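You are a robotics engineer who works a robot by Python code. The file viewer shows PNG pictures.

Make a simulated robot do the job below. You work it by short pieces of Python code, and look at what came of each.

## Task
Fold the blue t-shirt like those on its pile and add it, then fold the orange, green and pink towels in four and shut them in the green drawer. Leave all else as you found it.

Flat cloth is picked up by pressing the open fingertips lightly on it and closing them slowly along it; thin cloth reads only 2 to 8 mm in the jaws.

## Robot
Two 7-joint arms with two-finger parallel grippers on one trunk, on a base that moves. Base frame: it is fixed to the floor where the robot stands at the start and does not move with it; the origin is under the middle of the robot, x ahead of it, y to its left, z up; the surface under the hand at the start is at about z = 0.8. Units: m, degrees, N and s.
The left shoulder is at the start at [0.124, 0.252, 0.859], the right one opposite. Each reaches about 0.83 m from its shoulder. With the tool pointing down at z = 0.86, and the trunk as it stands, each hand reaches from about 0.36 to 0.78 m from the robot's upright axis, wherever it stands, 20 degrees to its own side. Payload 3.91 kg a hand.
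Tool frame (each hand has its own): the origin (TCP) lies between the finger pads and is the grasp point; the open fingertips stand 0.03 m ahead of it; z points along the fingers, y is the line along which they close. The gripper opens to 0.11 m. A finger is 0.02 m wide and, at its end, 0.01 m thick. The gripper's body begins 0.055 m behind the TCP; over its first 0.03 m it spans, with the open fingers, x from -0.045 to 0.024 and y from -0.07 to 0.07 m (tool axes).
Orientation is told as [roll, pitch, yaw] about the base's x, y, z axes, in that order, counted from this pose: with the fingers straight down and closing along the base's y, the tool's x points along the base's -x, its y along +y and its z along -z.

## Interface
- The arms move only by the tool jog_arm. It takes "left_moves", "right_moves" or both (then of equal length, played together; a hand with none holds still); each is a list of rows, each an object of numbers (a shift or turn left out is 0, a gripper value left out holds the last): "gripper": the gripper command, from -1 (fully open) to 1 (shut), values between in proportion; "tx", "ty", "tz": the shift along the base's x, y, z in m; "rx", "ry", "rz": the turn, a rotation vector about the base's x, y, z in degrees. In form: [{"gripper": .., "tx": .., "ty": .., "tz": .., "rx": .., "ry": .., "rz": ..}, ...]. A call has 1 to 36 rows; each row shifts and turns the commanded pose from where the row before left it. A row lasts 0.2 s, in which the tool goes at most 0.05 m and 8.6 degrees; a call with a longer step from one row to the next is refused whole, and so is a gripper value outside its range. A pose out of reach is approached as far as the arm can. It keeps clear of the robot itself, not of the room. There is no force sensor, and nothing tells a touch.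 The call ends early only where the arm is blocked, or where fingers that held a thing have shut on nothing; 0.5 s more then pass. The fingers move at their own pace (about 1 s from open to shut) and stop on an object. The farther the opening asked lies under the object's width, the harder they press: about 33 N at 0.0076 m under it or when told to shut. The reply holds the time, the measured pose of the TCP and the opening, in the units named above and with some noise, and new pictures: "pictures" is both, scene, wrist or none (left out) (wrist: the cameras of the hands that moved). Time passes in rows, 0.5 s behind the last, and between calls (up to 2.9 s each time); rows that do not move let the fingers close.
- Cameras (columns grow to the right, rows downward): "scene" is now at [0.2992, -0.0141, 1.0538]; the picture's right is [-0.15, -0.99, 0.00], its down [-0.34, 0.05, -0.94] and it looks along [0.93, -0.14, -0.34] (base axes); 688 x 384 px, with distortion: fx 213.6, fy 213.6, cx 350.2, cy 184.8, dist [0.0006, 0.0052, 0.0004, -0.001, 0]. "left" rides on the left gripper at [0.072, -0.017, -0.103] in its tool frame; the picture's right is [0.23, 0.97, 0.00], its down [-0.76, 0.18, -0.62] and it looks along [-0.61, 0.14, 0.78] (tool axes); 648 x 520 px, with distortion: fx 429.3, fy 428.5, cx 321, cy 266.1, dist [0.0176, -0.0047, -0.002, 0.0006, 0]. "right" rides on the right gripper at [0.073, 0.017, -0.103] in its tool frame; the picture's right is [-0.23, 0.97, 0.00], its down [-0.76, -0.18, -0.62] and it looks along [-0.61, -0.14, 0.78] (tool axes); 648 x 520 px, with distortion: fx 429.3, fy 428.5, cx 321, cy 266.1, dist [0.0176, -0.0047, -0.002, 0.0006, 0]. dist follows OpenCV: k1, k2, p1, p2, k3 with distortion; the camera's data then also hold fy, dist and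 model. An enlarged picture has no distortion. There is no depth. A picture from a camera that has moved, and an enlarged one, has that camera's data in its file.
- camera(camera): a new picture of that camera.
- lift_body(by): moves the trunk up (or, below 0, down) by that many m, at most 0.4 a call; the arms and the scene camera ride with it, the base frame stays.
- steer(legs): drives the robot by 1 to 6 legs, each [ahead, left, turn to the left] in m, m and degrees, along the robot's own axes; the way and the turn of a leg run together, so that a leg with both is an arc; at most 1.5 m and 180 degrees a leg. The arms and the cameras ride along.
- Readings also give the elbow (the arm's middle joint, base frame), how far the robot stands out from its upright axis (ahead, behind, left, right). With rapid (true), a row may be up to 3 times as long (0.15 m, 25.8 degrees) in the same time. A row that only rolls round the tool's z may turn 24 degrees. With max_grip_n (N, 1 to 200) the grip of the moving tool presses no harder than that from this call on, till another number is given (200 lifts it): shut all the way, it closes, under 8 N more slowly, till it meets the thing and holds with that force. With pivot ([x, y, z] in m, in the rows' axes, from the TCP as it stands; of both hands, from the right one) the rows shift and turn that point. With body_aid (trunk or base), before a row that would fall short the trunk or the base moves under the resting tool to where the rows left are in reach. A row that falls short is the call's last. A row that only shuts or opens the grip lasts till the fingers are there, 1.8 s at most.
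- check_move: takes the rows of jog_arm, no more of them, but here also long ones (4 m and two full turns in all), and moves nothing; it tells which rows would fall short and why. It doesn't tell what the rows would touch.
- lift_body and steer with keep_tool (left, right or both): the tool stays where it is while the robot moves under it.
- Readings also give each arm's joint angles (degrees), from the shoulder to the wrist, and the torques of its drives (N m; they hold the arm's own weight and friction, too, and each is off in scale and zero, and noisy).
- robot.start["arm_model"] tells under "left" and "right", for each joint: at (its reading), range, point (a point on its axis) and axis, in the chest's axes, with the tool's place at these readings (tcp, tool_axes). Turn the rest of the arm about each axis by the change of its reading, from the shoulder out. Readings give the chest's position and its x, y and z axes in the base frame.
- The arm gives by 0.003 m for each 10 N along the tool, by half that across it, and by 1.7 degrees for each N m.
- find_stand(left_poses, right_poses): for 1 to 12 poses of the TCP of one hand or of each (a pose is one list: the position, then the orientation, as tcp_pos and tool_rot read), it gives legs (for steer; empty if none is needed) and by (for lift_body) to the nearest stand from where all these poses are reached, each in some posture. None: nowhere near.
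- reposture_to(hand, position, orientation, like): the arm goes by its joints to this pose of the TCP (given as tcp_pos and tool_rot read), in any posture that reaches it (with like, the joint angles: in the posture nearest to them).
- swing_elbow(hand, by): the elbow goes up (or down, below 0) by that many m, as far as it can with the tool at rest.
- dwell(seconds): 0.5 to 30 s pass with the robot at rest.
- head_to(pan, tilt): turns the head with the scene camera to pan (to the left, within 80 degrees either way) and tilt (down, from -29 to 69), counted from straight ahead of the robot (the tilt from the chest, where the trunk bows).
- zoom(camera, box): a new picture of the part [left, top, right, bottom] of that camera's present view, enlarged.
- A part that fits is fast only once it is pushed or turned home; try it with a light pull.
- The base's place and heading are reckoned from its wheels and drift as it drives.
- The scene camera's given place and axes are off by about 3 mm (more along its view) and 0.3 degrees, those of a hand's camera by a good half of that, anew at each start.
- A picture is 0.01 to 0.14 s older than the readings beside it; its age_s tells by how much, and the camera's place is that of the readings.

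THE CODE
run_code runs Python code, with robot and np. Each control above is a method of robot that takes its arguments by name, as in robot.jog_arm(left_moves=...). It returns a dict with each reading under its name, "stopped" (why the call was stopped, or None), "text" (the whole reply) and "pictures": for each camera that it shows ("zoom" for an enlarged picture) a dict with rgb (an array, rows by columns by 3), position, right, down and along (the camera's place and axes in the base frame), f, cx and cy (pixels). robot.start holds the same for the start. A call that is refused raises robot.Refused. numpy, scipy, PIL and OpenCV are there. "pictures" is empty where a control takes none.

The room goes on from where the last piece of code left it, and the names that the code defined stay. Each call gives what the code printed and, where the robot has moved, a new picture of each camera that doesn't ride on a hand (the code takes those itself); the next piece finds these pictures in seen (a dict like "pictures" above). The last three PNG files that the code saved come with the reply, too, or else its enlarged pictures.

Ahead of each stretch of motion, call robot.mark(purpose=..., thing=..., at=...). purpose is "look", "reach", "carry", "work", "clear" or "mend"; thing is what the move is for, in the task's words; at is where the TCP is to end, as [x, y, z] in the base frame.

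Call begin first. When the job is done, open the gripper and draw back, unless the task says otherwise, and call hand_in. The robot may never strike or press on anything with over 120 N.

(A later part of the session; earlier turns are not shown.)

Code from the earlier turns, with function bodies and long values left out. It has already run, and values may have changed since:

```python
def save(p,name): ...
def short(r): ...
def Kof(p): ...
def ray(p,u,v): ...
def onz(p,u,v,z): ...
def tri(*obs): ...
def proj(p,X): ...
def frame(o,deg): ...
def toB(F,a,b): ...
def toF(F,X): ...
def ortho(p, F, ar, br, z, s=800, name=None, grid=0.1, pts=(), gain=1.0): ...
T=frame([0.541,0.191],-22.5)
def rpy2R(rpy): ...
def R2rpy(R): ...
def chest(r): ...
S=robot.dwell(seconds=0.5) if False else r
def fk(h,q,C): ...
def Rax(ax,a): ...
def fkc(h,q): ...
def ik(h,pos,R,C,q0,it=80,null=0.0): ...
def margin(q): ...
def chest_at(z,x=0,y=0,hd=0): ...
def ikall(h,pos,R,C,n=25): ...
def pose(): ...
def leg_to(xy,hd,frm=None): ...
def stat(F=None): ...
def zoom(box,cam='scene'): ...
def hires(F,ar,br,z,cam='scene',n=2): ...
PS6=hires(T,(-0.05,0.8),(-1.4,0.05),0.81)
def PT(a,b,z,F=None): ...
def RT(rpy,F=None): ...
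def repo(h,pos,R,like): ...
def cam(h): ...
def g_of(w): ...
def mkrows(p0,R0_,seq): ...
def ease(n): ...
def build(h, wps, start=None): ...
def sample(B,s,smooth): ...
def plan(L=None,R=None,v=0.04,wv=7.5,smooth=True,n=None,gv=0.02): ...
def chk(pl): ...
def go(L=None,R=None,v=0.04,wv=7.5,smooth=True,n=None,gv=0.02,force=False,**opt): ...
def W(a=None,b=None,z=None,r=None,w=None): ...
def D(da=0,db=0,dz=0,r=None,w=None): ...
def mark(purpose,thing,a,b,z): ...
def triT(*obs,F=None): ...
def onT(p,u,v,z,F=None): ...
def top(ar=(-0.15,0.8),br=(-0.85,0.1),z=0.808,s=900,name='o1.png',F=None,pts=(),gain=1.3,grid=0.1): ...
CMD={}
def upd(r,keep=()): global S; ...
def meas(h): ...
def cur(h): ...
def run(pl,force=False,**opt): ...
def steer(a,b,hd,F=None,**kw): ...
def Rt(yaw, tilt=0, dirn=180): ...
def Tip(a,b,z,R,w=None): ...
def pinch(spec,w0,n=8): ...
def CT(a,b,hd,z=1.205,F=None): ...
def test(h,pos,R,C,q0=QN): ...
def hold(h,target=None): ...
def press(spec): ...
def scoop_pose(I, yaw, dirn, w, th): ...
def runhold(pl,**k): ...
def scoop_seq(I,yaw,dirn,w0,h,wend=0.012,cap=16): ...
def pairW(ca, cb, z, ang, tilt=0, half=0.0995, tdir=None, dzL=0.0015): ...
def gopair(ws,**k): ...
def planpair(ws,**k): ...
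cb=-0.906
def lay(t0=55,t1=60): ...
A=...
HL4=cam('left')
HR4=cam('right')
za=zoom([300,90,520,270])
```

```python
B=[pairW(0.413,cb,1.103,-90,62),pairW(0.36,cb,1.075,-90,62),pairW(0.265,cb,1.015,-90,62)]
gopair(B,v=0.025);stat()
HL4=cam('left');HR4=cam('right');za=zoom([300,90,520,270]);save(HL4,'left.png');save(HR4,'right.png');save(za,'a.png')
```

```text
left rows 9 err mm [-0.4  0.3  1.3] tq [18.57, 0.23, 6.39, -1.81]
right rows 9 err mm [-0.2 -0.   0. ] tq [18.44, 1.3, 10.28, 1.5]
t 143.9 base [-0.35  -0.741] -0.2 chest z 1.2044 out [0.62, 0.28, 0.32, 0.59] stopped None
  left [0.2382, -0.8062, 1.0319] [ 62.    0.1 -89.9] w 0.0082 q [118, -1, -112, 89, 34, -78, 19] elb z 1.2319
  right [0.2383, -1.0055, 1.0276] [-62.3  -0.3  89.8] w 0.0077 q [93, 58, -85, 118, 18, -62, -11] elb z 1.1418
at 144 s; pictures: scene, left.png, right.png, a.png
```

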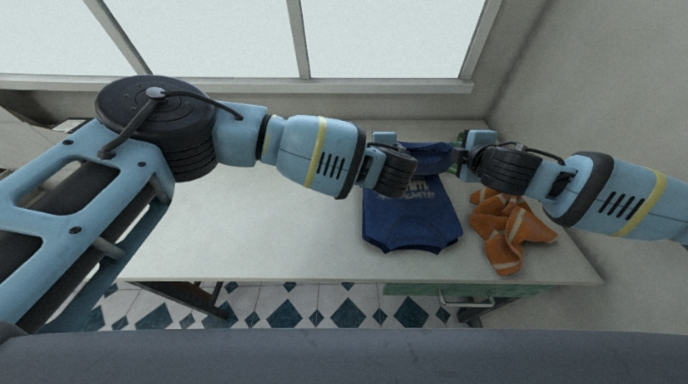

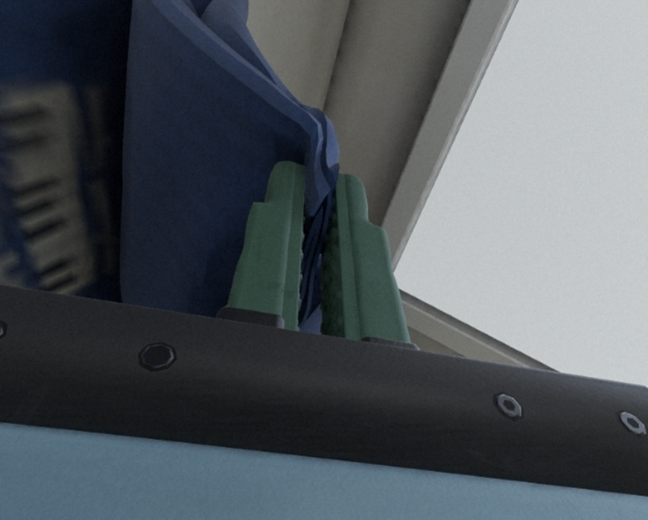

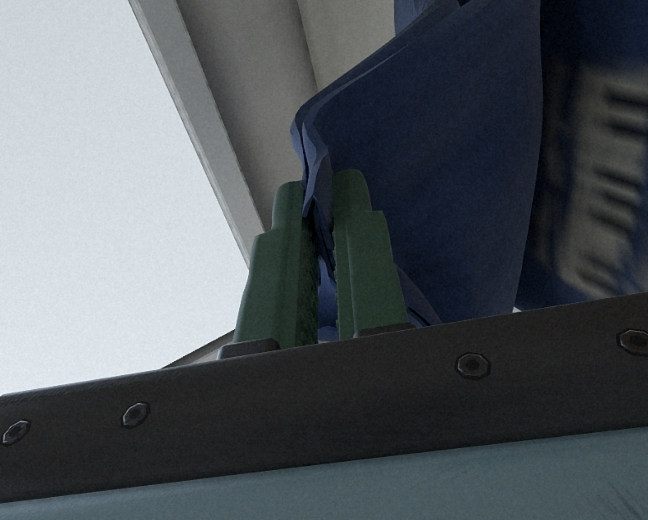

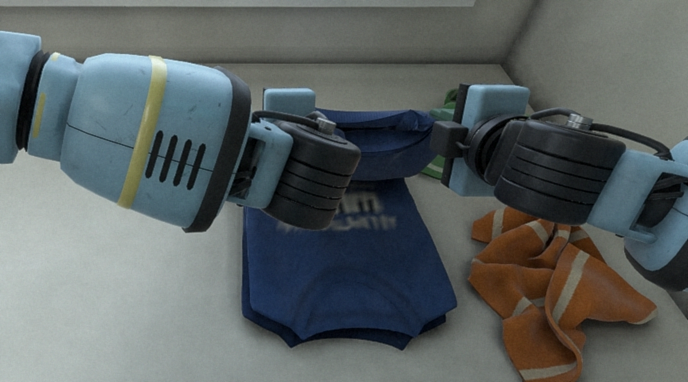

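```python
B=[pairW(0.175,cb,0.935,-90,62),pairW(0.132,cb,0.874,-90,64)]
gopair(B,v=0.025);stat()
HL4=cam('left');HR4=cam('right');za=zoom([300,120,520,300]);save(HL4,'left.png');save(HR4,'right.png');save(za,'a.png')
```

```text
left rows 9 err mm [-0.  -0.2 -0.2] tq [15.26, -2.55, 5.38, 0.98]
right rows 9 err mm [-0.3  0.4 -0.2] tq [13.23, 3.05, 7.68, 4.67]
t 146.6 base [-0.35  -0.741] -0.2 chest z 1.2041 out [0.49, 0.28, 0.31, 0.6] stopped None
  left [0.105, -0.8067, 0.8885] [ 63.9   0.2 -90.1] w 0.0082 q [103, -9, -125, 100, 21, -96, 39] elb z 1.14
  right [0.1047, -1.0051, 0.8855] [-64.   -0.2  89.8] w 0.0077 q [71, 63, -95, 129, -20, -68, 10] elb z 1.0831
at 147 s; pictures: scene, left.png, right.png, a.png
```

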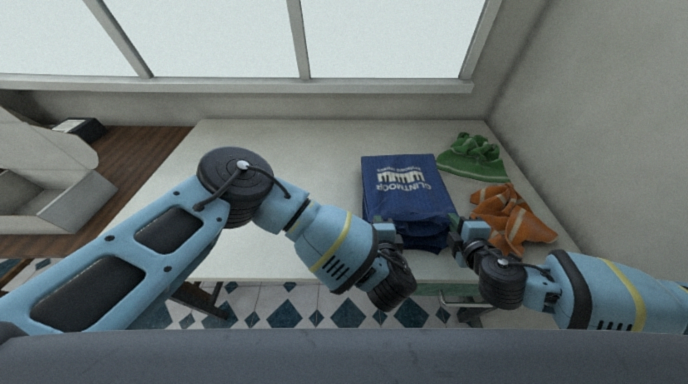

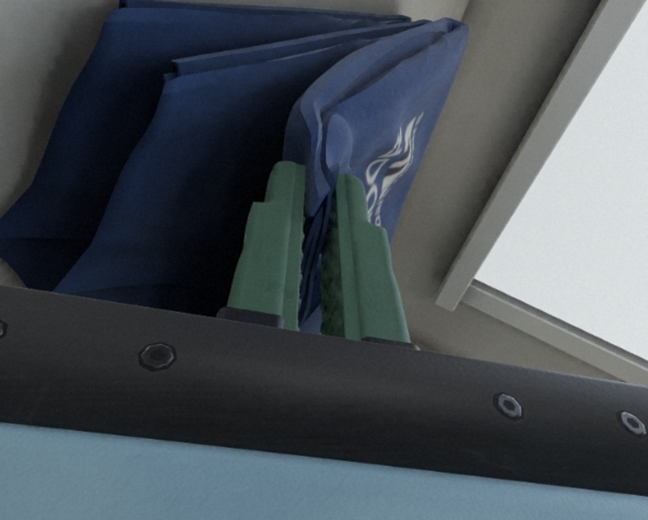

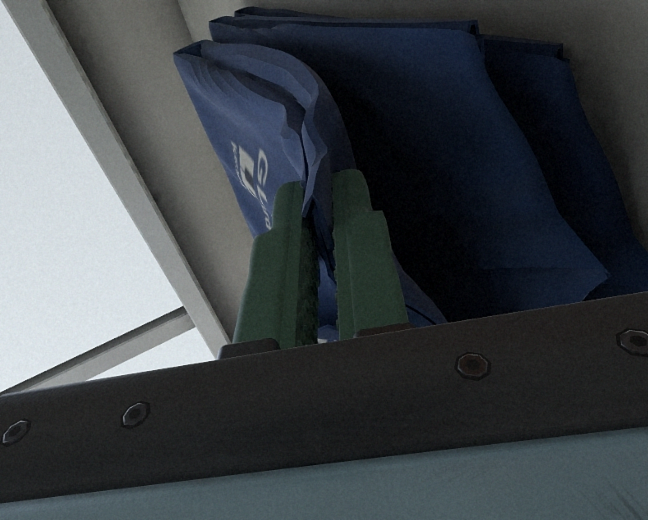

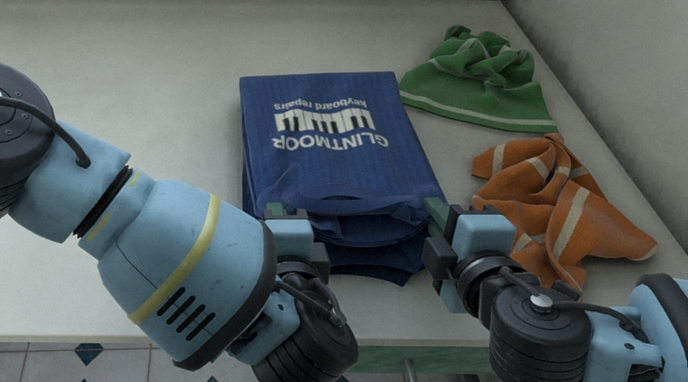

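```python
print('far L',triT((za,240,76),(HL4,468,24)),'far R',triT((za,396,71),(HR4,174,54)))
print('pile far R',onT(HR4,210,22,0.843),'pile sh R',onT(HR4,478,22,0.843),'pile sh L',onT(HL4,165,76,0.843))
```

```text
far L ([0.4187, -0.7745, 0.8608], [0.0043, 0.0043]) far R ([0.4017, -1.0317, 0.8773], [0.0099, 0.0099])
pile far R [ 0.358 -1.041] pile sh R [ 0.087 -1.054] pile sh L [ 0.09 -0.77]
at 147 s; pictures: none, as the robot has not moved
```

```python
def opn(w,ww):
    return tuple(dict(x,w=ww) for x in w)
gopair([pairW(0.124,cb,0.867,-90,64)],v=0.01)
mark('clear','blue t-shirt',0.02,-1.0,0.90)
ws=[opn(pairW(0.124,cb,0.870,-90,64),0.028),opn(pairW(0.085,cb,0.872,-90,62),0.032),opn(pairW(0.04,cb,0.885,-90,52),0.032)]
pl=planpair(ws,v=0.015,gv=0.008,smooth=False);print(chk(pl));run(pl);stat()
HL4=cam('left');HR4=cam('right');za=zoom([300,120,520,300]);save(HL4,'left.png');save(HR4,'right.png');save(za,'a.png')
```

```text
left rows 2 err mm [ 0.1  0.1 -1.1] tq [15.53, -1.66, 5.68, 1.28]
right rows 2 err mm [ 0.6 -0.2 -0.1] tq [12.32, 3.07, 7.0, 5.0]
right hand would fall short: row 10, 11 (row 10: joint 4 at its end (1 is at the shoulder); short by 0.003 m and 1.0 degrees; the last pose is in reach with the trunk moved by 0.05 m; with body_aid the robot looks for a place from which the rows are in reach)
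NOT RUN: right hand would fall short: row 10, 11 (row 10: joint 4 at its end (1 is at the shoulder); short by 0.003 m and 1.0 degrees; the last pose is in reach with the trunk moved by 0.05 m; with body_aid the robot looks for a place from which the rows are in reach)
Traceback (most recent call last):
  File "code60", line 7, in <module>
    pl=planpair(ws,v=0.015,gv=0.008,smooth=False);print(chk(pl));run(pl);stat()
                                                                 ~~~^^^^
  File "code26", line 12, in run
    print('NOT RUN:',t);raise RuntimeError('short')
                        ^^^^^^^^^^^^^^^^^^^^^^^^^^^
RuntimeError: short
at 148 s; pictures: scene
```

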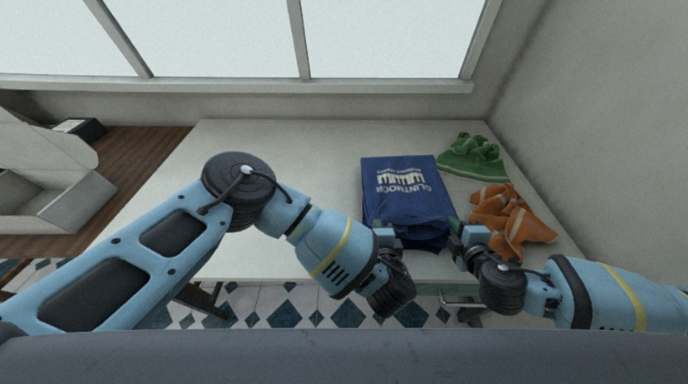

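```python
ws=[opn(pairW(0.124,cb,0.870,-90,64),0.028),opn(pairW(0.095,cb,0.872,-90,62,half=0.115),0.032),opn(pairW(0.065,cb,0.878,-90,54,half=0.14),0.032),opn(pairW(0.05,cb,0.93,-90,35,half=0.15),0.04)]
pl=planpair(ws,v=0.018,gv=0.008,smooth=False);print(chk(pl));run(pl);stat()
HL4=cam('left');HR4=cam('right');za=zoom([300,120,520,300]);save(HL4,'left.png');save(HR4,'right.png');save(za,'a.png')
```

```text
right hand would fall short: row 11 (row 11: joint 4 at its end (1 is at the shoulder); short by 0.019 m and 6.0 degrees; the last pose is in reach with the trunk moved by 0.05 m; with body_aid the robot looks for a place from which the rows are in reach)
NOT RUN: right hand would fall short: row 11 (row 11: joint 4 at its end (1 is at the shoulder); short by 0.019 m and 6.0 degrees; the last pose is in reach with the trunk moved by 0.05 m; with body_aid the robot looks for a place from which the rows are in reach)
Traceback (most recent call last):
  File "code61", line 3, in <module>
    pl=planpair(ws,v=0.018,gv=0.008,smooth=False);print(chk(pl));run(pl);stat()
                                                                 ~~~^^^^
  File "code26", line 12, in run
    print('NOT RUN:',t);raise RuntimeError('short')
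                        ^^^^^^^^^^^^^^^^^^^^^^^^^^^
RuntimeError: short
at 152 s; pictures: scene
```

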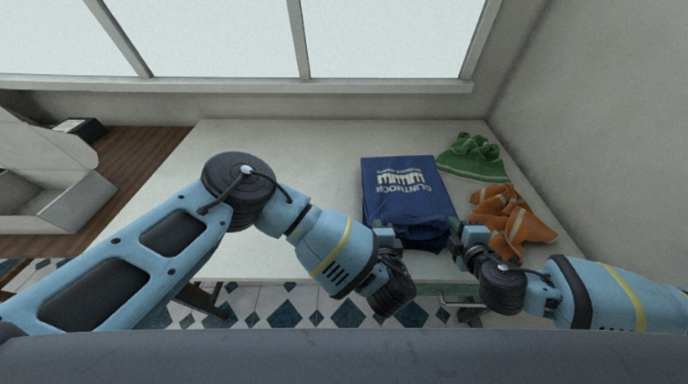

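```python
ws[-1]=opn(pairW(0.075,cb,0.915,-90,32,half=0.15),0.04)
ws.append((Tip(0.10,-0.66,0.96,Rt(-90,10,0),0.05),Tip(0.11,-1.06,0.97,Rt(89.8,8,0),0.05)))
pl=planpair(ws,v=0.022,gv=0.008,smooth=False);print(chk(pl));run(pl);stat()
HL4=cam('left');HR4=cam('right');za=zoom([300,120,520,300]);save(HL4,'left.png');save(HR4,'right.png');save(za,'a.png')
```

```text
every row is in reach
left rows 16 err mm [ 0.4 -0.5  1.4] tq [17.15, -1.22, 6.63, 0.14]
right rows 16 err mm [-0.1  0.2  0.9] tq [16.17, 0.74, 9.37, 1.19]
t 158.5 base [-0.35  -0.741] -0.2 chest z 1.2035 out [0.5, 0.28, 0.44, 0.61] stopped None
  left [0.0952, -0.6605, 0.9909] [  9.8   0.  -90.2] w 0.0488 q [114, 28, -98, 113, 81, -82, -4] elb z 1.2139
  right [0.1057, -1.0598, 1.0006] [-8.  0. 90.] w 0.0503 q [102, 65, -82, 116, 81, -87, -39] elb z 1.1792
at 159 s; pictures: scene, left.png, right.png, a.png
```

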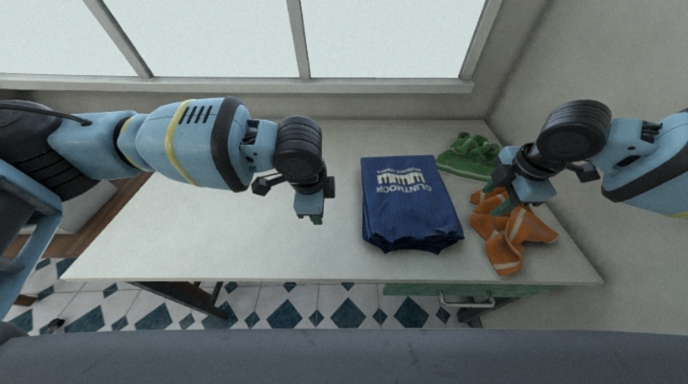

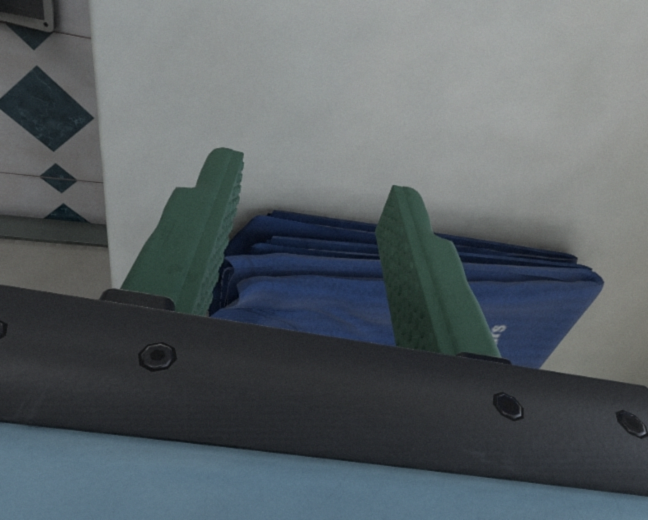

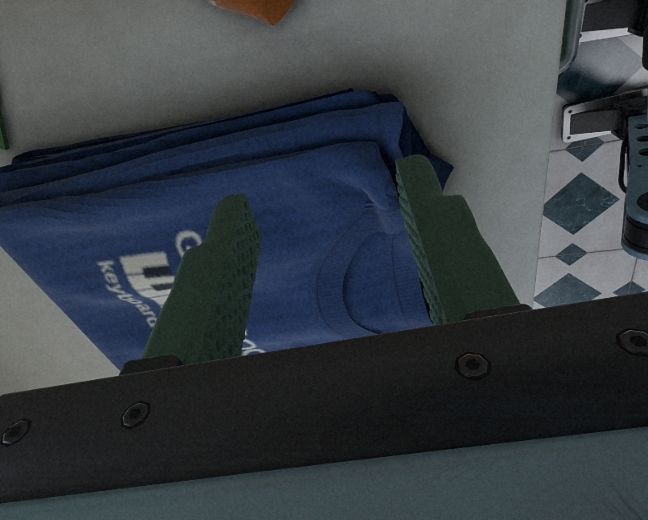

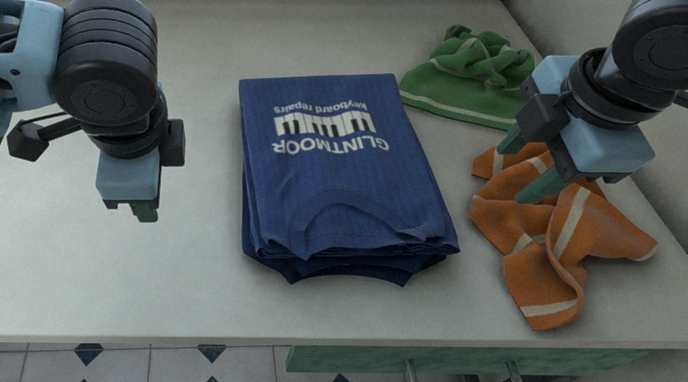

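```python
save(zoom([350,190,480,265]),'a.png');ZO=zoom([440,175,590,280]);save(ZO,'b.png')
_=ortho(PS6,T,(-0.03,0.72),(-1.45,-1.0),0.82,s=1200,name='o1.png',gain=1.5,grid=0.05)
```

```text
at 159 s; pictures: a.png, b.png, o1.png
```

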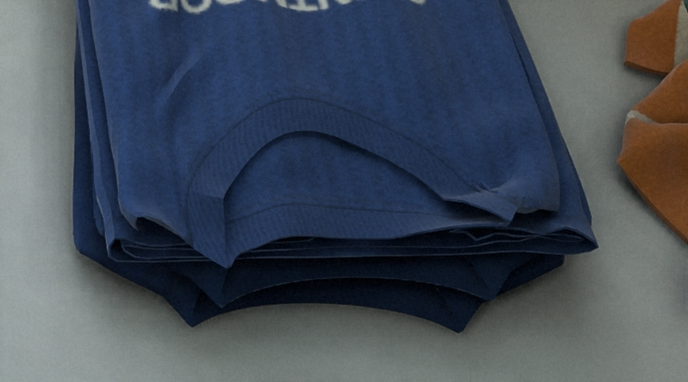

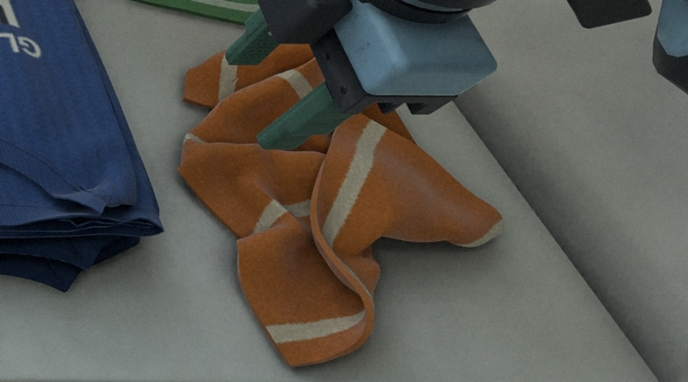

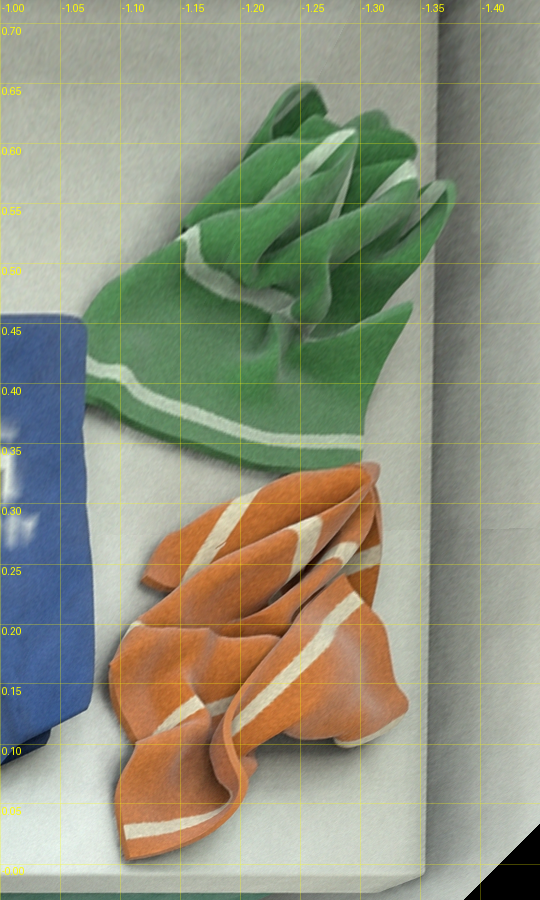

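```python
mark('reach','orange towel',0.03,-1.13,0.91)
steer(-0.42,-0.68,-5);stat()
pl=plan(R=[W(0.035,-1.135,0.915,[0,0,58],0.05)]);print(chk(pl));run(pl);stat()
HR5=cam('right');save(HR5,'right.png');ZO=zoom([430,150,580,260]);save(ZO,'b.png')
```

```text
t 160.3 base [-0.416 -0.681] -5.1 chest z 1.2037 out [0.5, 0.28, 0.44, 0.61] stopped None
  left [0.0309, -0.6384, 0.9905] [ 10.1  -0.2 -94.9] w 0.0488 q [114, 28, -98, 113, 81, -82, -4] elb z 1.2129
  right [0.0078, -1.0374, 0.9999] [-8.1  0.  85.2] w 0.0503 q [102, 65, -82, 116, 81, -87, -39] elb z 1.1779
every row is in reach
right rows 5 err mm [-0.1  0.4 -0.1] tq [18.44, 2.32, 9.6, 1.64]
t 161.8 base [-0.416 -0.68 ] -5.1 chest z 1.2035 out [0.55, 0.28, 0.45, 0.61] stopped None
  left [0.0304, -0.6377, 0.9908] [ 10.1  -0.3 -94.9] w 0.0488 q [114, 28, -98, 113, 81, -82, -4] elb z 1.2131
  right [0.0349, -1.1346, 0.9149] [ 0.  -0.1 57.8] w 0.0503 q [94, 64, -84, 94, 82, -82, -34] elb z 1.1521
at 162 s; pictures: scene, right.png, b.png
```

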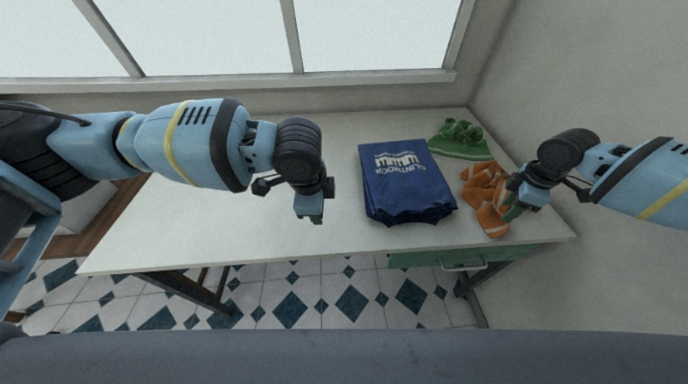

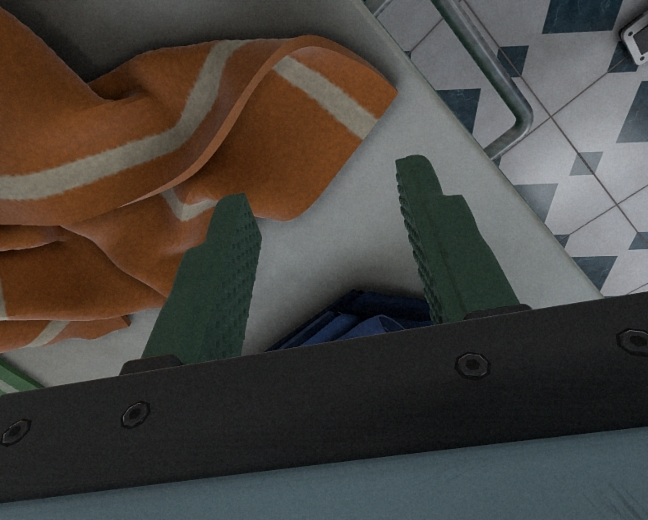

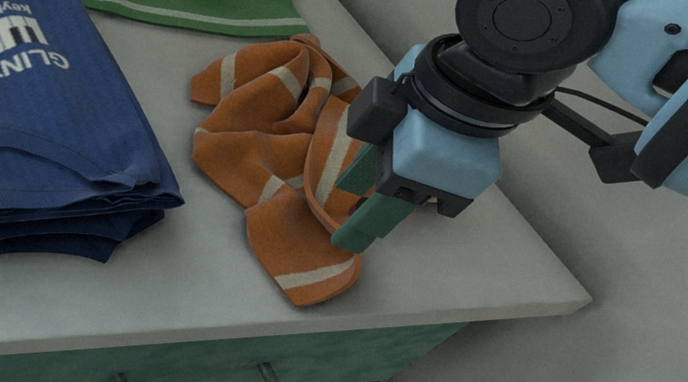

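```python
print(triT((HR5,397,92),(ZO,297,305)),triT((HR5,362,139),(ZO,280,290)),triT((HR5,290,221),(ZO,246,210)))
for uv in [(397,92),(362,139),(320,195),(360,58),(325,38),(440,97)]: print(uv,onT(HR5,*uv,0.803))
_=ortho([HR5],T,(-0.03,0.2),(-1.28,-1.05),0.803,s=2500,name='a.png',gain=1.8,grid=0.02)
```

```text
([0.0021, -1.1197, 0.816], [0.0019, 0.0019]) ([0.0237, -1.1151, 0.8125], [0.0032, 0.0032]) ([0.0852, -1.1119, 0.8286], [0.0052, 0.0052])
(397, 92) [ 0.002 -1.116]
(362, 139) [ 0.029 -1.111]
(320, 195) [ 0.068 -1.103]
(360, 58) [ 0.004 -1.14 ]
(325, 38) [ 0.009 -1.157]
(440, 97) [-0.012 -1.099]
at 162 s; pictures: a.png
```

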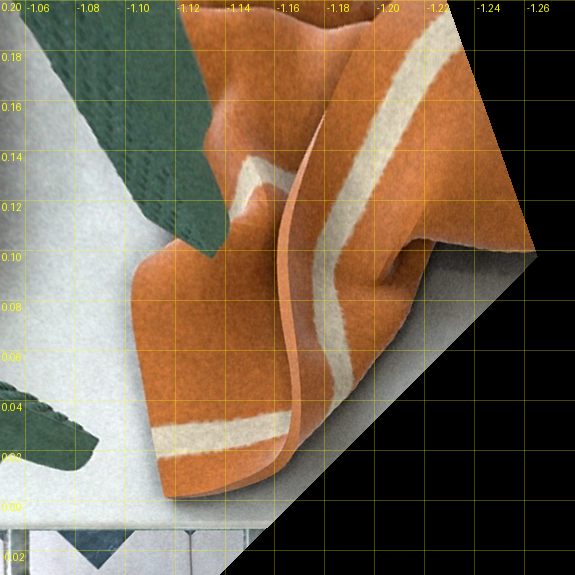

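```python
ZT={'left':0.8005,'right':0.7975}
def uv(d): return np.array([np.cos(np.radians(d)),np.sin(np.radians(d))])
def grip_plan(h,E,dirn,yaw,depth=0.04,gap=0.008,hh=0.003,zt=None,above=0.025):
    zt=ZT[h] if zt is None else zt
    I=np.r_[np.array(E)+uv(dirn)*depth,zt+hh-0.003];w0=depth+gap
    th=np.degrees(np.arcsin(hh/(w0+0.01)))
    return dict(I=I,yaw=yaw,dirn=dirn,w0=w0,hh=hh,pre=scoop_pose(I+[0,0,above],yaw,dirn,w0,th),on=scoop_pose(I,yaw,dirn,w0,th))
def touch(G,via=None,v=0.016,want=0.0028):
    # G: hand -> grip_plan ; lower and settle the press
    kw={('L' if h=='left' else 'R'):[g['pre'],g['on']] for h,g in G.items()}
    runhold(plan(**kw,v=v))
    adj={}
    for h in G:
        e=S[h+'_tcp_pos'][2]-CMD[h][0][2]
        if e<0.0012: adj[h]=-(0.004 if e<0.0006 else want-e)
        elif e>0.006: adj[h]=e-want
    if adj:
        press(adj)
        for h,d in adj.items(): G[h]['I'][2]+=d
    return {h:round(S[h+'_tcp_pos'][2]-CMD[h][0][2],4) for h in G}
def sweep(G,cap=12):
    kw={('L' if h=='left' else 'R'):scoop_seq(g['I'],g['yaw'],g['dirn'],g['w0'],g['hh'],wend=0.005+g['hh'],cap=cap) for h,g in G.items()}
    runhold(plan(**kw,gv=0.006,smooth=False))
G={'right':grip_plan('right',(0.002,-1.118),-32,58,depth=0.042,gap=0.007)}
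mark('reach','orange towel',0.02,-1.13,0.83)
print(touch(G));save(cam('right'),'a.png')
mark('work','orange towel',0.035,-1.138,0.83)
sweep(G);stat();save(cam('right'),'right.png')
```

```text
right rows 7 err mm [0.1 0.1 3.5] tq [13.69, 1.94, 7.32, 1.32]
{'right': np.float64(0.0035)}
right rows 10 err mm [0.5 0.6 3.6] tq [13.65, 3.25, 7.08, 0.94]
t 166.1 base [-0.416 -0.68 ] -5.1 chest z 1.2046 out [0.54, 0.28, 0.45, 0.6] stopped None
  left [0.0302, -0.6373, 0.9908] [ 10.1  -0.3 -94.9] w 0.0488 q [114, 28, -98, 113, 81, -82, -4] elb z 1.2139
  right [0.0305, -1.1349, 0.83] [-9.8  0.1 58.4] w 0.0043 q [85, 64, -88, 96, 67, -66, -26] elb z 1.126
at 166 s; pictures: scene, a.png, right.png
```

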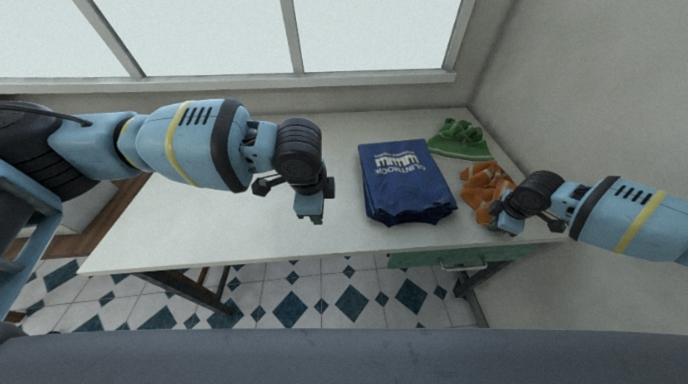

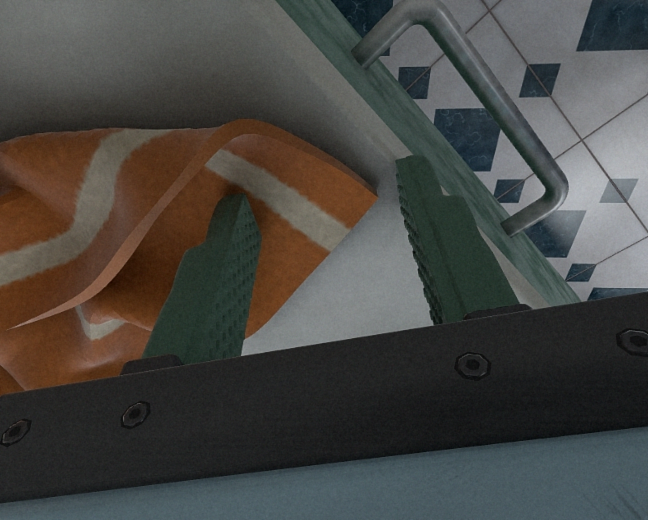

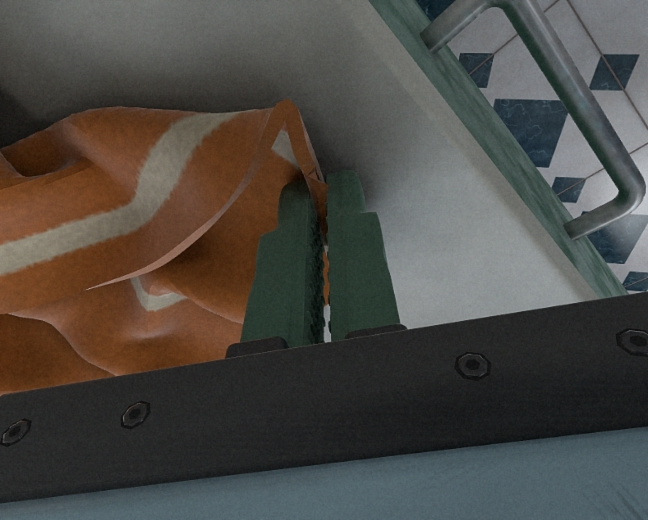

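```python
mark('carry','orange towel',0.16,-1.14,1.46)
pl=plan(R=[Tip(0.06,-1.15,0.92,Rt(60,15,-30)),Tip(0.13,-1.16,1.2,Rt(66,35,-24)),Tip(0.17,-1.14,1.46,Rt(72,65,-18))],v=0.04);print(chk(pl));run(pl);stat()
save(zoom([380,0,640,280]),'a.png');save(cam('right'),'right.png')
```

```text
every row is in reach
right rows 18 err mm [-0.8  0.   1. ] tq [19.64, -3.14, 7.47, 0.68]
t 170.3 base [-0.416 -0.68 ] -5.1 chest z 1.2039 out [0.63, 0.28, 0.45, 0.55] stopped None
  left [0.0305, -0.6378, 0.9907] [ 10.1  -0.3 -94.9] w 0.0488 q [114, 28, -98, 113, 81, -82, -4] elb z 1.213
  right [0.1433, -1.1316, 1.4737] [-64.9   0.2  71.8] w 0.0042 q [139, 47, -67, 78, 57, -87, -56] elb z 1.326
at 171 s; pictures: scene, a.png, right.png
```

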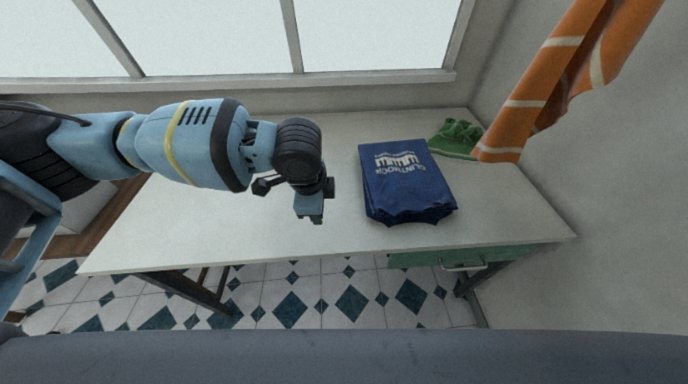

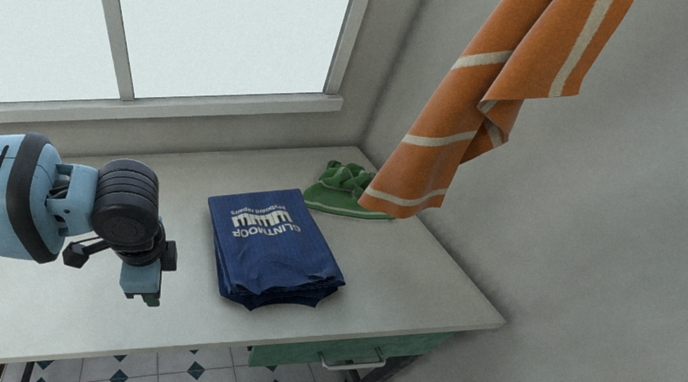

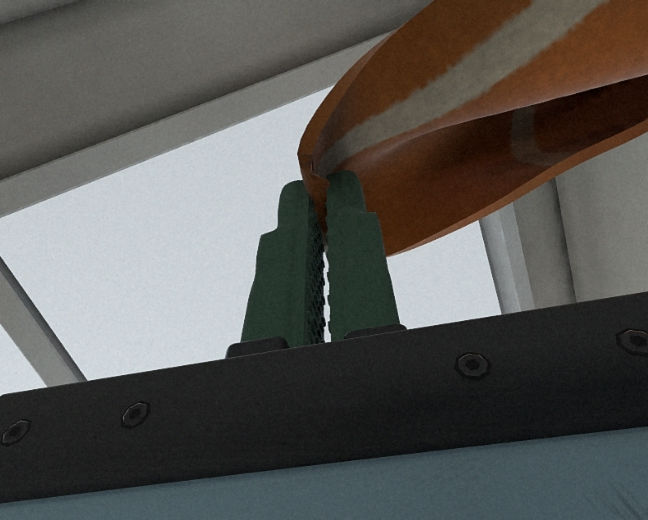

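```python
za=zoom([380,0,640,280])
def ona(p,u,v,a,F=None):
    F=F or T;o,Dd=ray(p,u,v);oa=toF(F,o);da=np.array([Dd[:2]@F['ex'],Dd[:2]@F['ey']]);t=(a-oa[0])/da[0]
    return np.r_[oa+t*da,o[2]+t*Dd[2]].round(3)
for a in (0.12,0.16,0.2): print(a,'low',ona(za,405,217,a),'left',ona(za,356,205,a),'B',ona(za,579,94,a))
```

```text
0.12 low [ 0.12  -1.111  1.014] left [ 0.12  -1.002  1.05 ] B [ 0.12  -1.241  1.223]
0.16 low [ 0.16  -1.155  0.976] left [ 0.16  -1.034  1.015] B [ 0.16  -1.3    1.208]
0.2 low [ 0.2   -1.2    0.938] left [ 0.2   -1.067  0.981] B [ 0.2   -1.358  1.192]
at 174 s; pictures: 388_zoom.png
```

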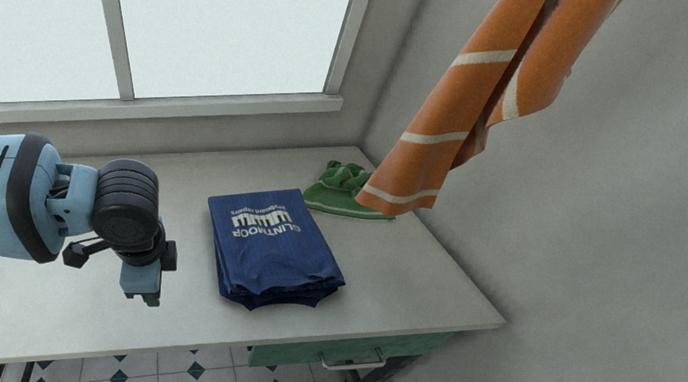

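```python
mark('carry','orange towel',0.20,-0.55,1.42)
steer(-0.40,-0.42,0)
pl=plan(R=[Tip(0.20,-0.55,1.41,Rt(90,65,0))],L=[W(0.05,-0.20,0.99,[0,0,-70],0.06)],v=0.03);print(chk(pl));run(pl);stat()
r=upd(robot.head_to(pan=0,tilt=35))
PA=cam('scene');ZA=zoom([280,0,520,270]);save(ZA,'a.png');HL5=cam('left');save(HL5,'left.png')
```

```text
every row is in reach
left rows 11 err mm [ 0. -1.  0.] tq [15.94, -1.56, 6.7, -0.01]
right rows 11 err mm [-0.2  0.2 -0.4] tq [20.95, -0.38, 8.95, -2.15]
t 180.2 base [-0.403 -0.422] 0.6 chest z 1.2043 out [0.61, 0.28, 0.55, 0.46] stopped None
  left [0.05, -0.201, 0.99] [ -0.2   0.  -69.9] w 0.0577 q [114, 49, -98, 112, 90, -85, -7] elb z 1.2091
  right [0.1726, -0.5498, 1.4223] [-65.2  -0.2  89.8] w 0.0042 q [136, 27, -69, 93, 55, -92, -31] elb z 1.3419
at 182 s; pictures: scene, a.png, left.png
```

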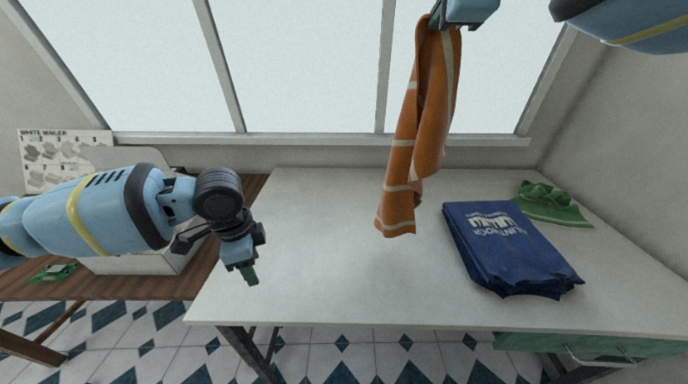

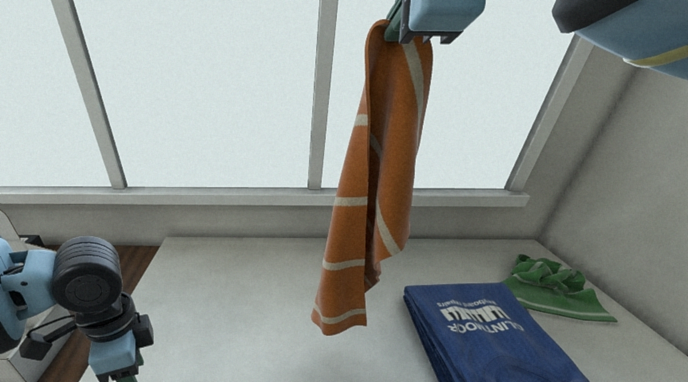

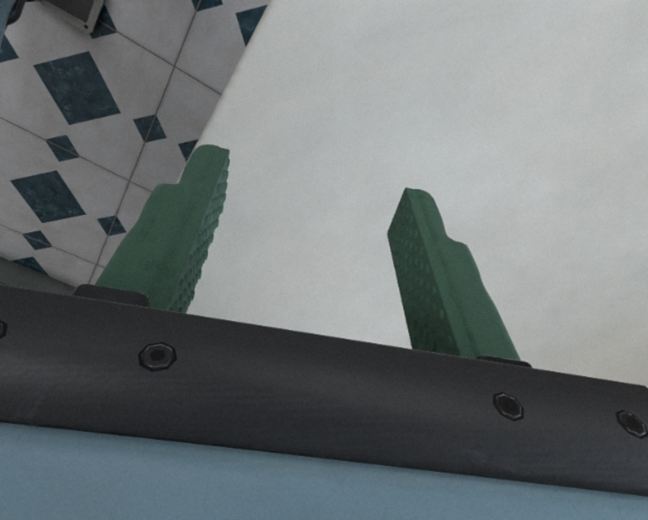

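```python
upd(robot.dwell(seconds=4))
ZA=zoom([330,120,480,250]);save(ZA,'a.png')
```

```text
at 189 s; pictures: scene, a.png
```

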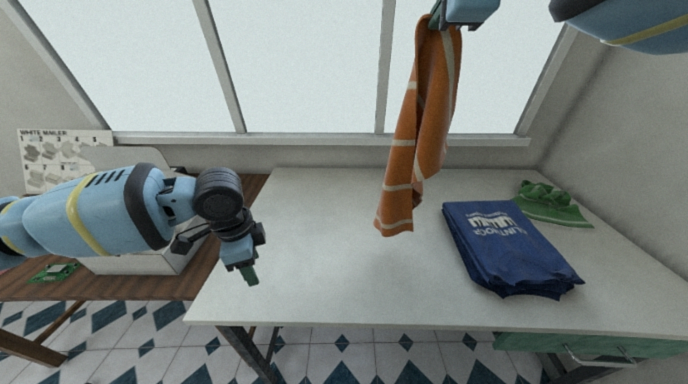

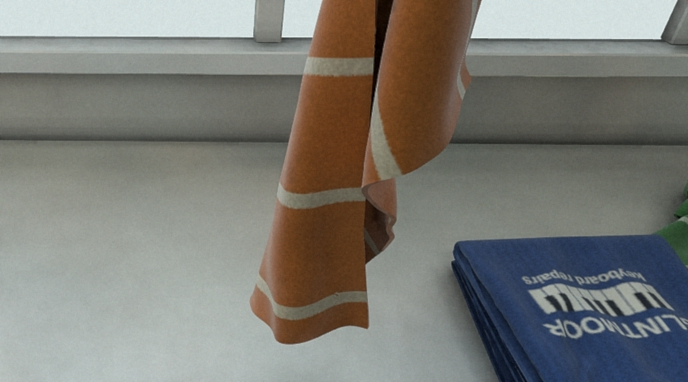

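```python
ZA=zoom([330,120,480,250]);save(ZA,'a.png');ZB=zoom([340,0,500,140]);save(ZB,'b.png')
```

```text
at 189 s; pictures: a.png, b.png
```

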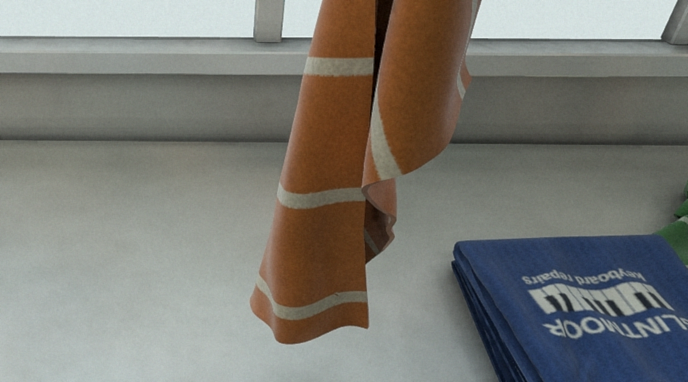

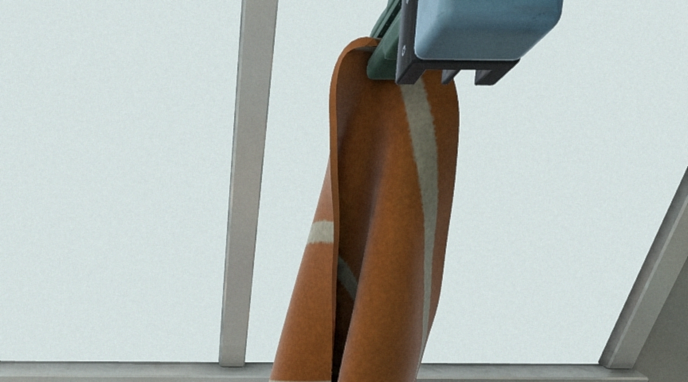

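```python
mark('reach','orange towel',0.13,-0.44,0.99)
pl=plan(R=[Tip(0.26,-0.47,1.43,Rt(179,62,0))],L=[Tip(0.13,-0.44,0.99,Rt(0,85,0),0.06)],v=0.03,wv=6);print(chk(pl));run(pl)
upd(robot.dwell(seconds=3));stat()
ZA=zoom([270,100,450,250]);save(ZA,'a.png');HL5=cam('left');save(HL5,'left.png')
```

```text
every row is in reach
left rows 19 err mm [-0.1 -0.7 -1.1] tq [15.34, -2.68, 6.06, 3.72]
right rows 19 err mm [-0.1 -0.6  0.1] tq [23.92, 0.91, 7.01, -2.69]
t 196.6 base [-0.403 -0.422] 0.6 chest z 1.2046 out [0.67, 0.28, 0.35, 0.35] stopped None
  left [0.1, -0.4407, 0.9916] [ -2.2 -85.    2. ] w 0.0577 q [82, 12, -98, 108, -25, -99, 94] elb z 1.0389
  right [0.2334, -0.4708, 1.4443] [ -0.8  62.  178.9] w 0.0042 q [144, 9, -83, 64, 64, -81, -125] elb z 1.39
at 197 s; pictures: scene, a.png, left.png
```

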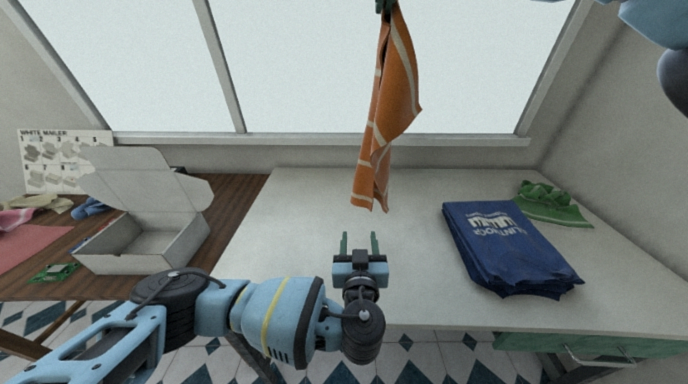

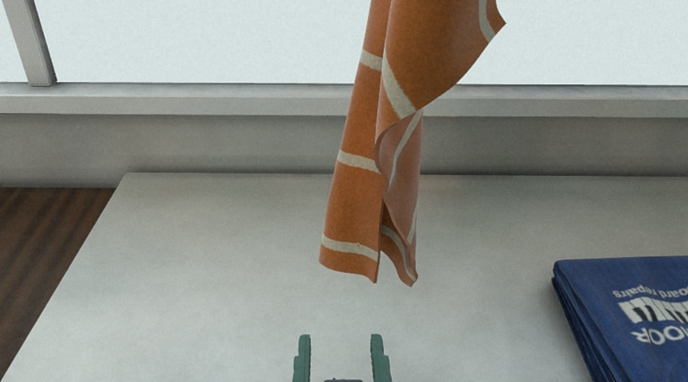

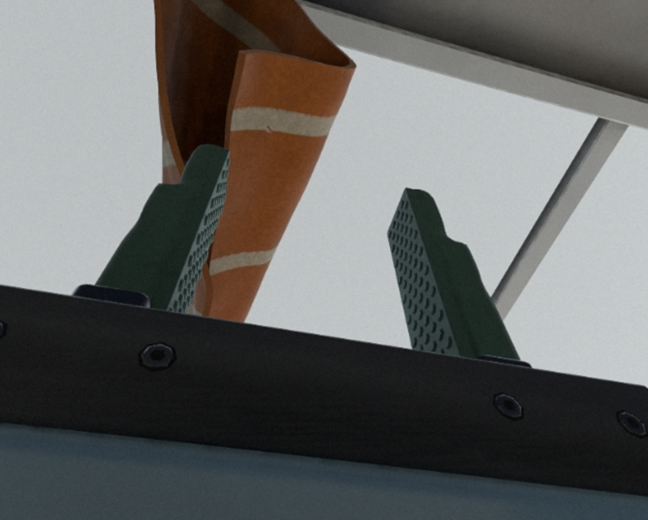

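```python
ZA=zoom([335,170,410,225]);save(ZA,'a.png');HL5=cam('left');save(HL5,'left.png')
```

```text
at 198 s; pictures: a.png, left.png
```

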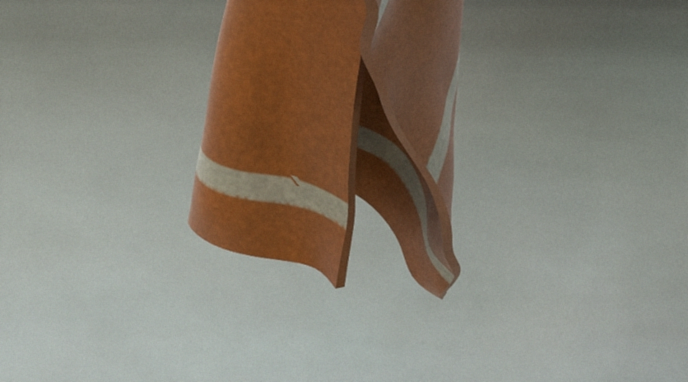

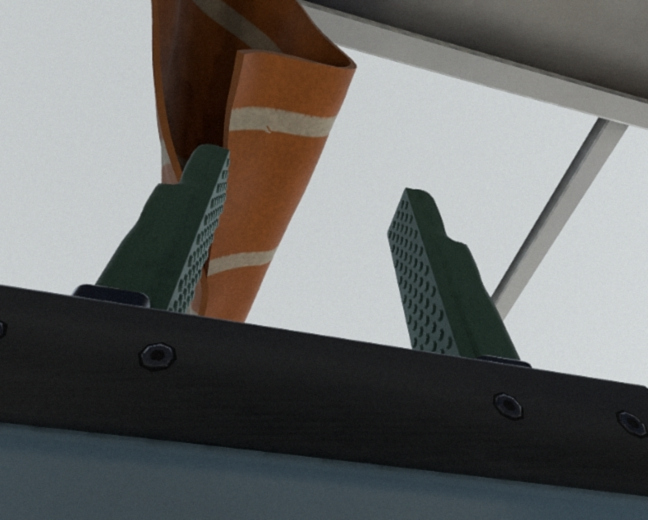

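```python
print('C',triT((ZA,340,288),(HL5,241,50)),'mark',triT((ZA,295,181),(HL5,268,129)),'bend',triT((ZA,190,228),(HL5,356,67)),'stripe end',triT((ZA,347,215),(HL5,229,120)))
```

```text
C ([0.2412, -0.486, 0.9669], [0.0001, 0.0001]) mark ([0.2603, -0.4662, 1.0097], [0.0002, 0.0002]) bend ([0.2811, -0.421, 0.9663], [0.0008, 0.0008]) stripe end ([0.2439, -0.4876, 1.0047], [0.0008, 0.0008])
at 198 s; pictures: none, as the robot has not moved
```

```python
Cc=np.array([0.2412,-0.486]);hd=28;nl=uv(hd+90)*0.005
p0=Cc-0.035*uv(hd)+nl;p1=Cc+0.034*uv(hd)+nl;RLa=Rt(hd,86,hd)
mark('reach','orange towel',p1[0],p1[1],0.988)
pl=plan(L=[Tip(p0[0],p0[1],0.988,RLa,0.046),Tip(p1[0],p1[1],0.986,RLa,0.046)],v=0.025);print(chk(pl));run(pl);stat()
save(zoom([320,160,420,240]),'a.png');save(cam('left'),'left.png')
```

```text
left hand would fall short: row 6 (row 6: the arm would meet the robot's body; short by 0.009 m and 2.0 degrees; the last pose is in reach with the trunk moved by -0.05 m; with body_aid the robot looks for a place from which the rows are in reach)
NOT RUN: left hand would fall short: row 6 (row 6: the arm would meet the robot's body; short by 0.009 m and 2.0 degrees; the last pose is in reach with the trunk moved by -0.05 m; with body_aid the robot looks for a place from which the rows are in reach)
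Traceback (most recent call last):
  File "code75", line 5, in <module>
    pl=plan(L=[Tip(p0[0],p0[1],0.988,RLa,0.046),Tip(p1[0],p1[1],0.986,RLa,0.046)],v=0.025);print(chk(pl));run(pl);stat()
                                                                                                          ~~~^^^^
  File "code26", line 12, in run
    print('NOT RUN:',t);raise RuntimeError('short')
                        ^^^^^^^^^^^^^^^^^^^^^^^^^^^
RuntimeError: short
at 198 s; pictures: scene
```

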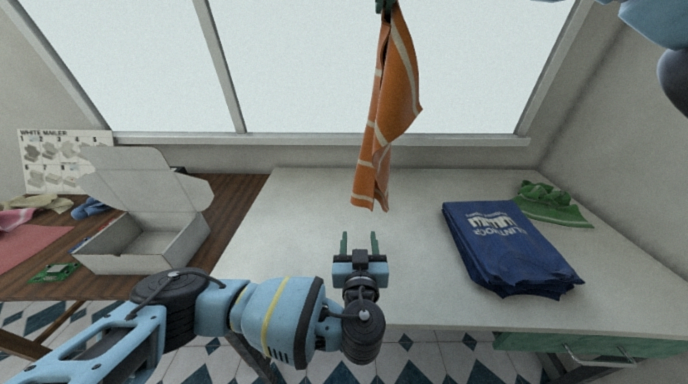

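```python
for hd in (24,21,18):
    nl=uv(hd+90)*0.007
    p0=Cc-0.035*uv(hd)+nl;p1=Cc+0.034*uv(hd)+nl;RLa=Rt(hd,86,hd)
    pl=plan(L=[Tip(p0[0],p0[1],0.988,RLa,0.046),Tip(p1[0],p1[1],0.986,RLa,0.046)],v=0.025);t=chk(pl);print(hd,t)
    if 'short' not in t: break
run(pl);stat()
save(zoom([320,160,420,240]),'a.png');save(cam('left'),'left.png')
```

```text
24 every row is in reach
left rows 9 err mm [0.1 0.2 0.2] tq [18.83, -5.04, 4.15, 3.01]
t 200.1 base [-0.403 -0.422] 0.6 chest z 1.2042 out [0.68, 0.28, 0.32, 0.35] stopped None
  left [0.2422, -0.4778, 0.9883] [ -2.7 -86.   26.9] w 0.0477 q [84, -15, -88, 50, -21, -90, 99] elb z 1.062
  right [0.2334, -0.4705, 1.4442] [ -0.8  62.  178.9] w 0.0042 q [144, 9, -83, 63, 64, -81, -125] elb z 1.39
at 201 s; pictures: scene, a.png, left.png
```

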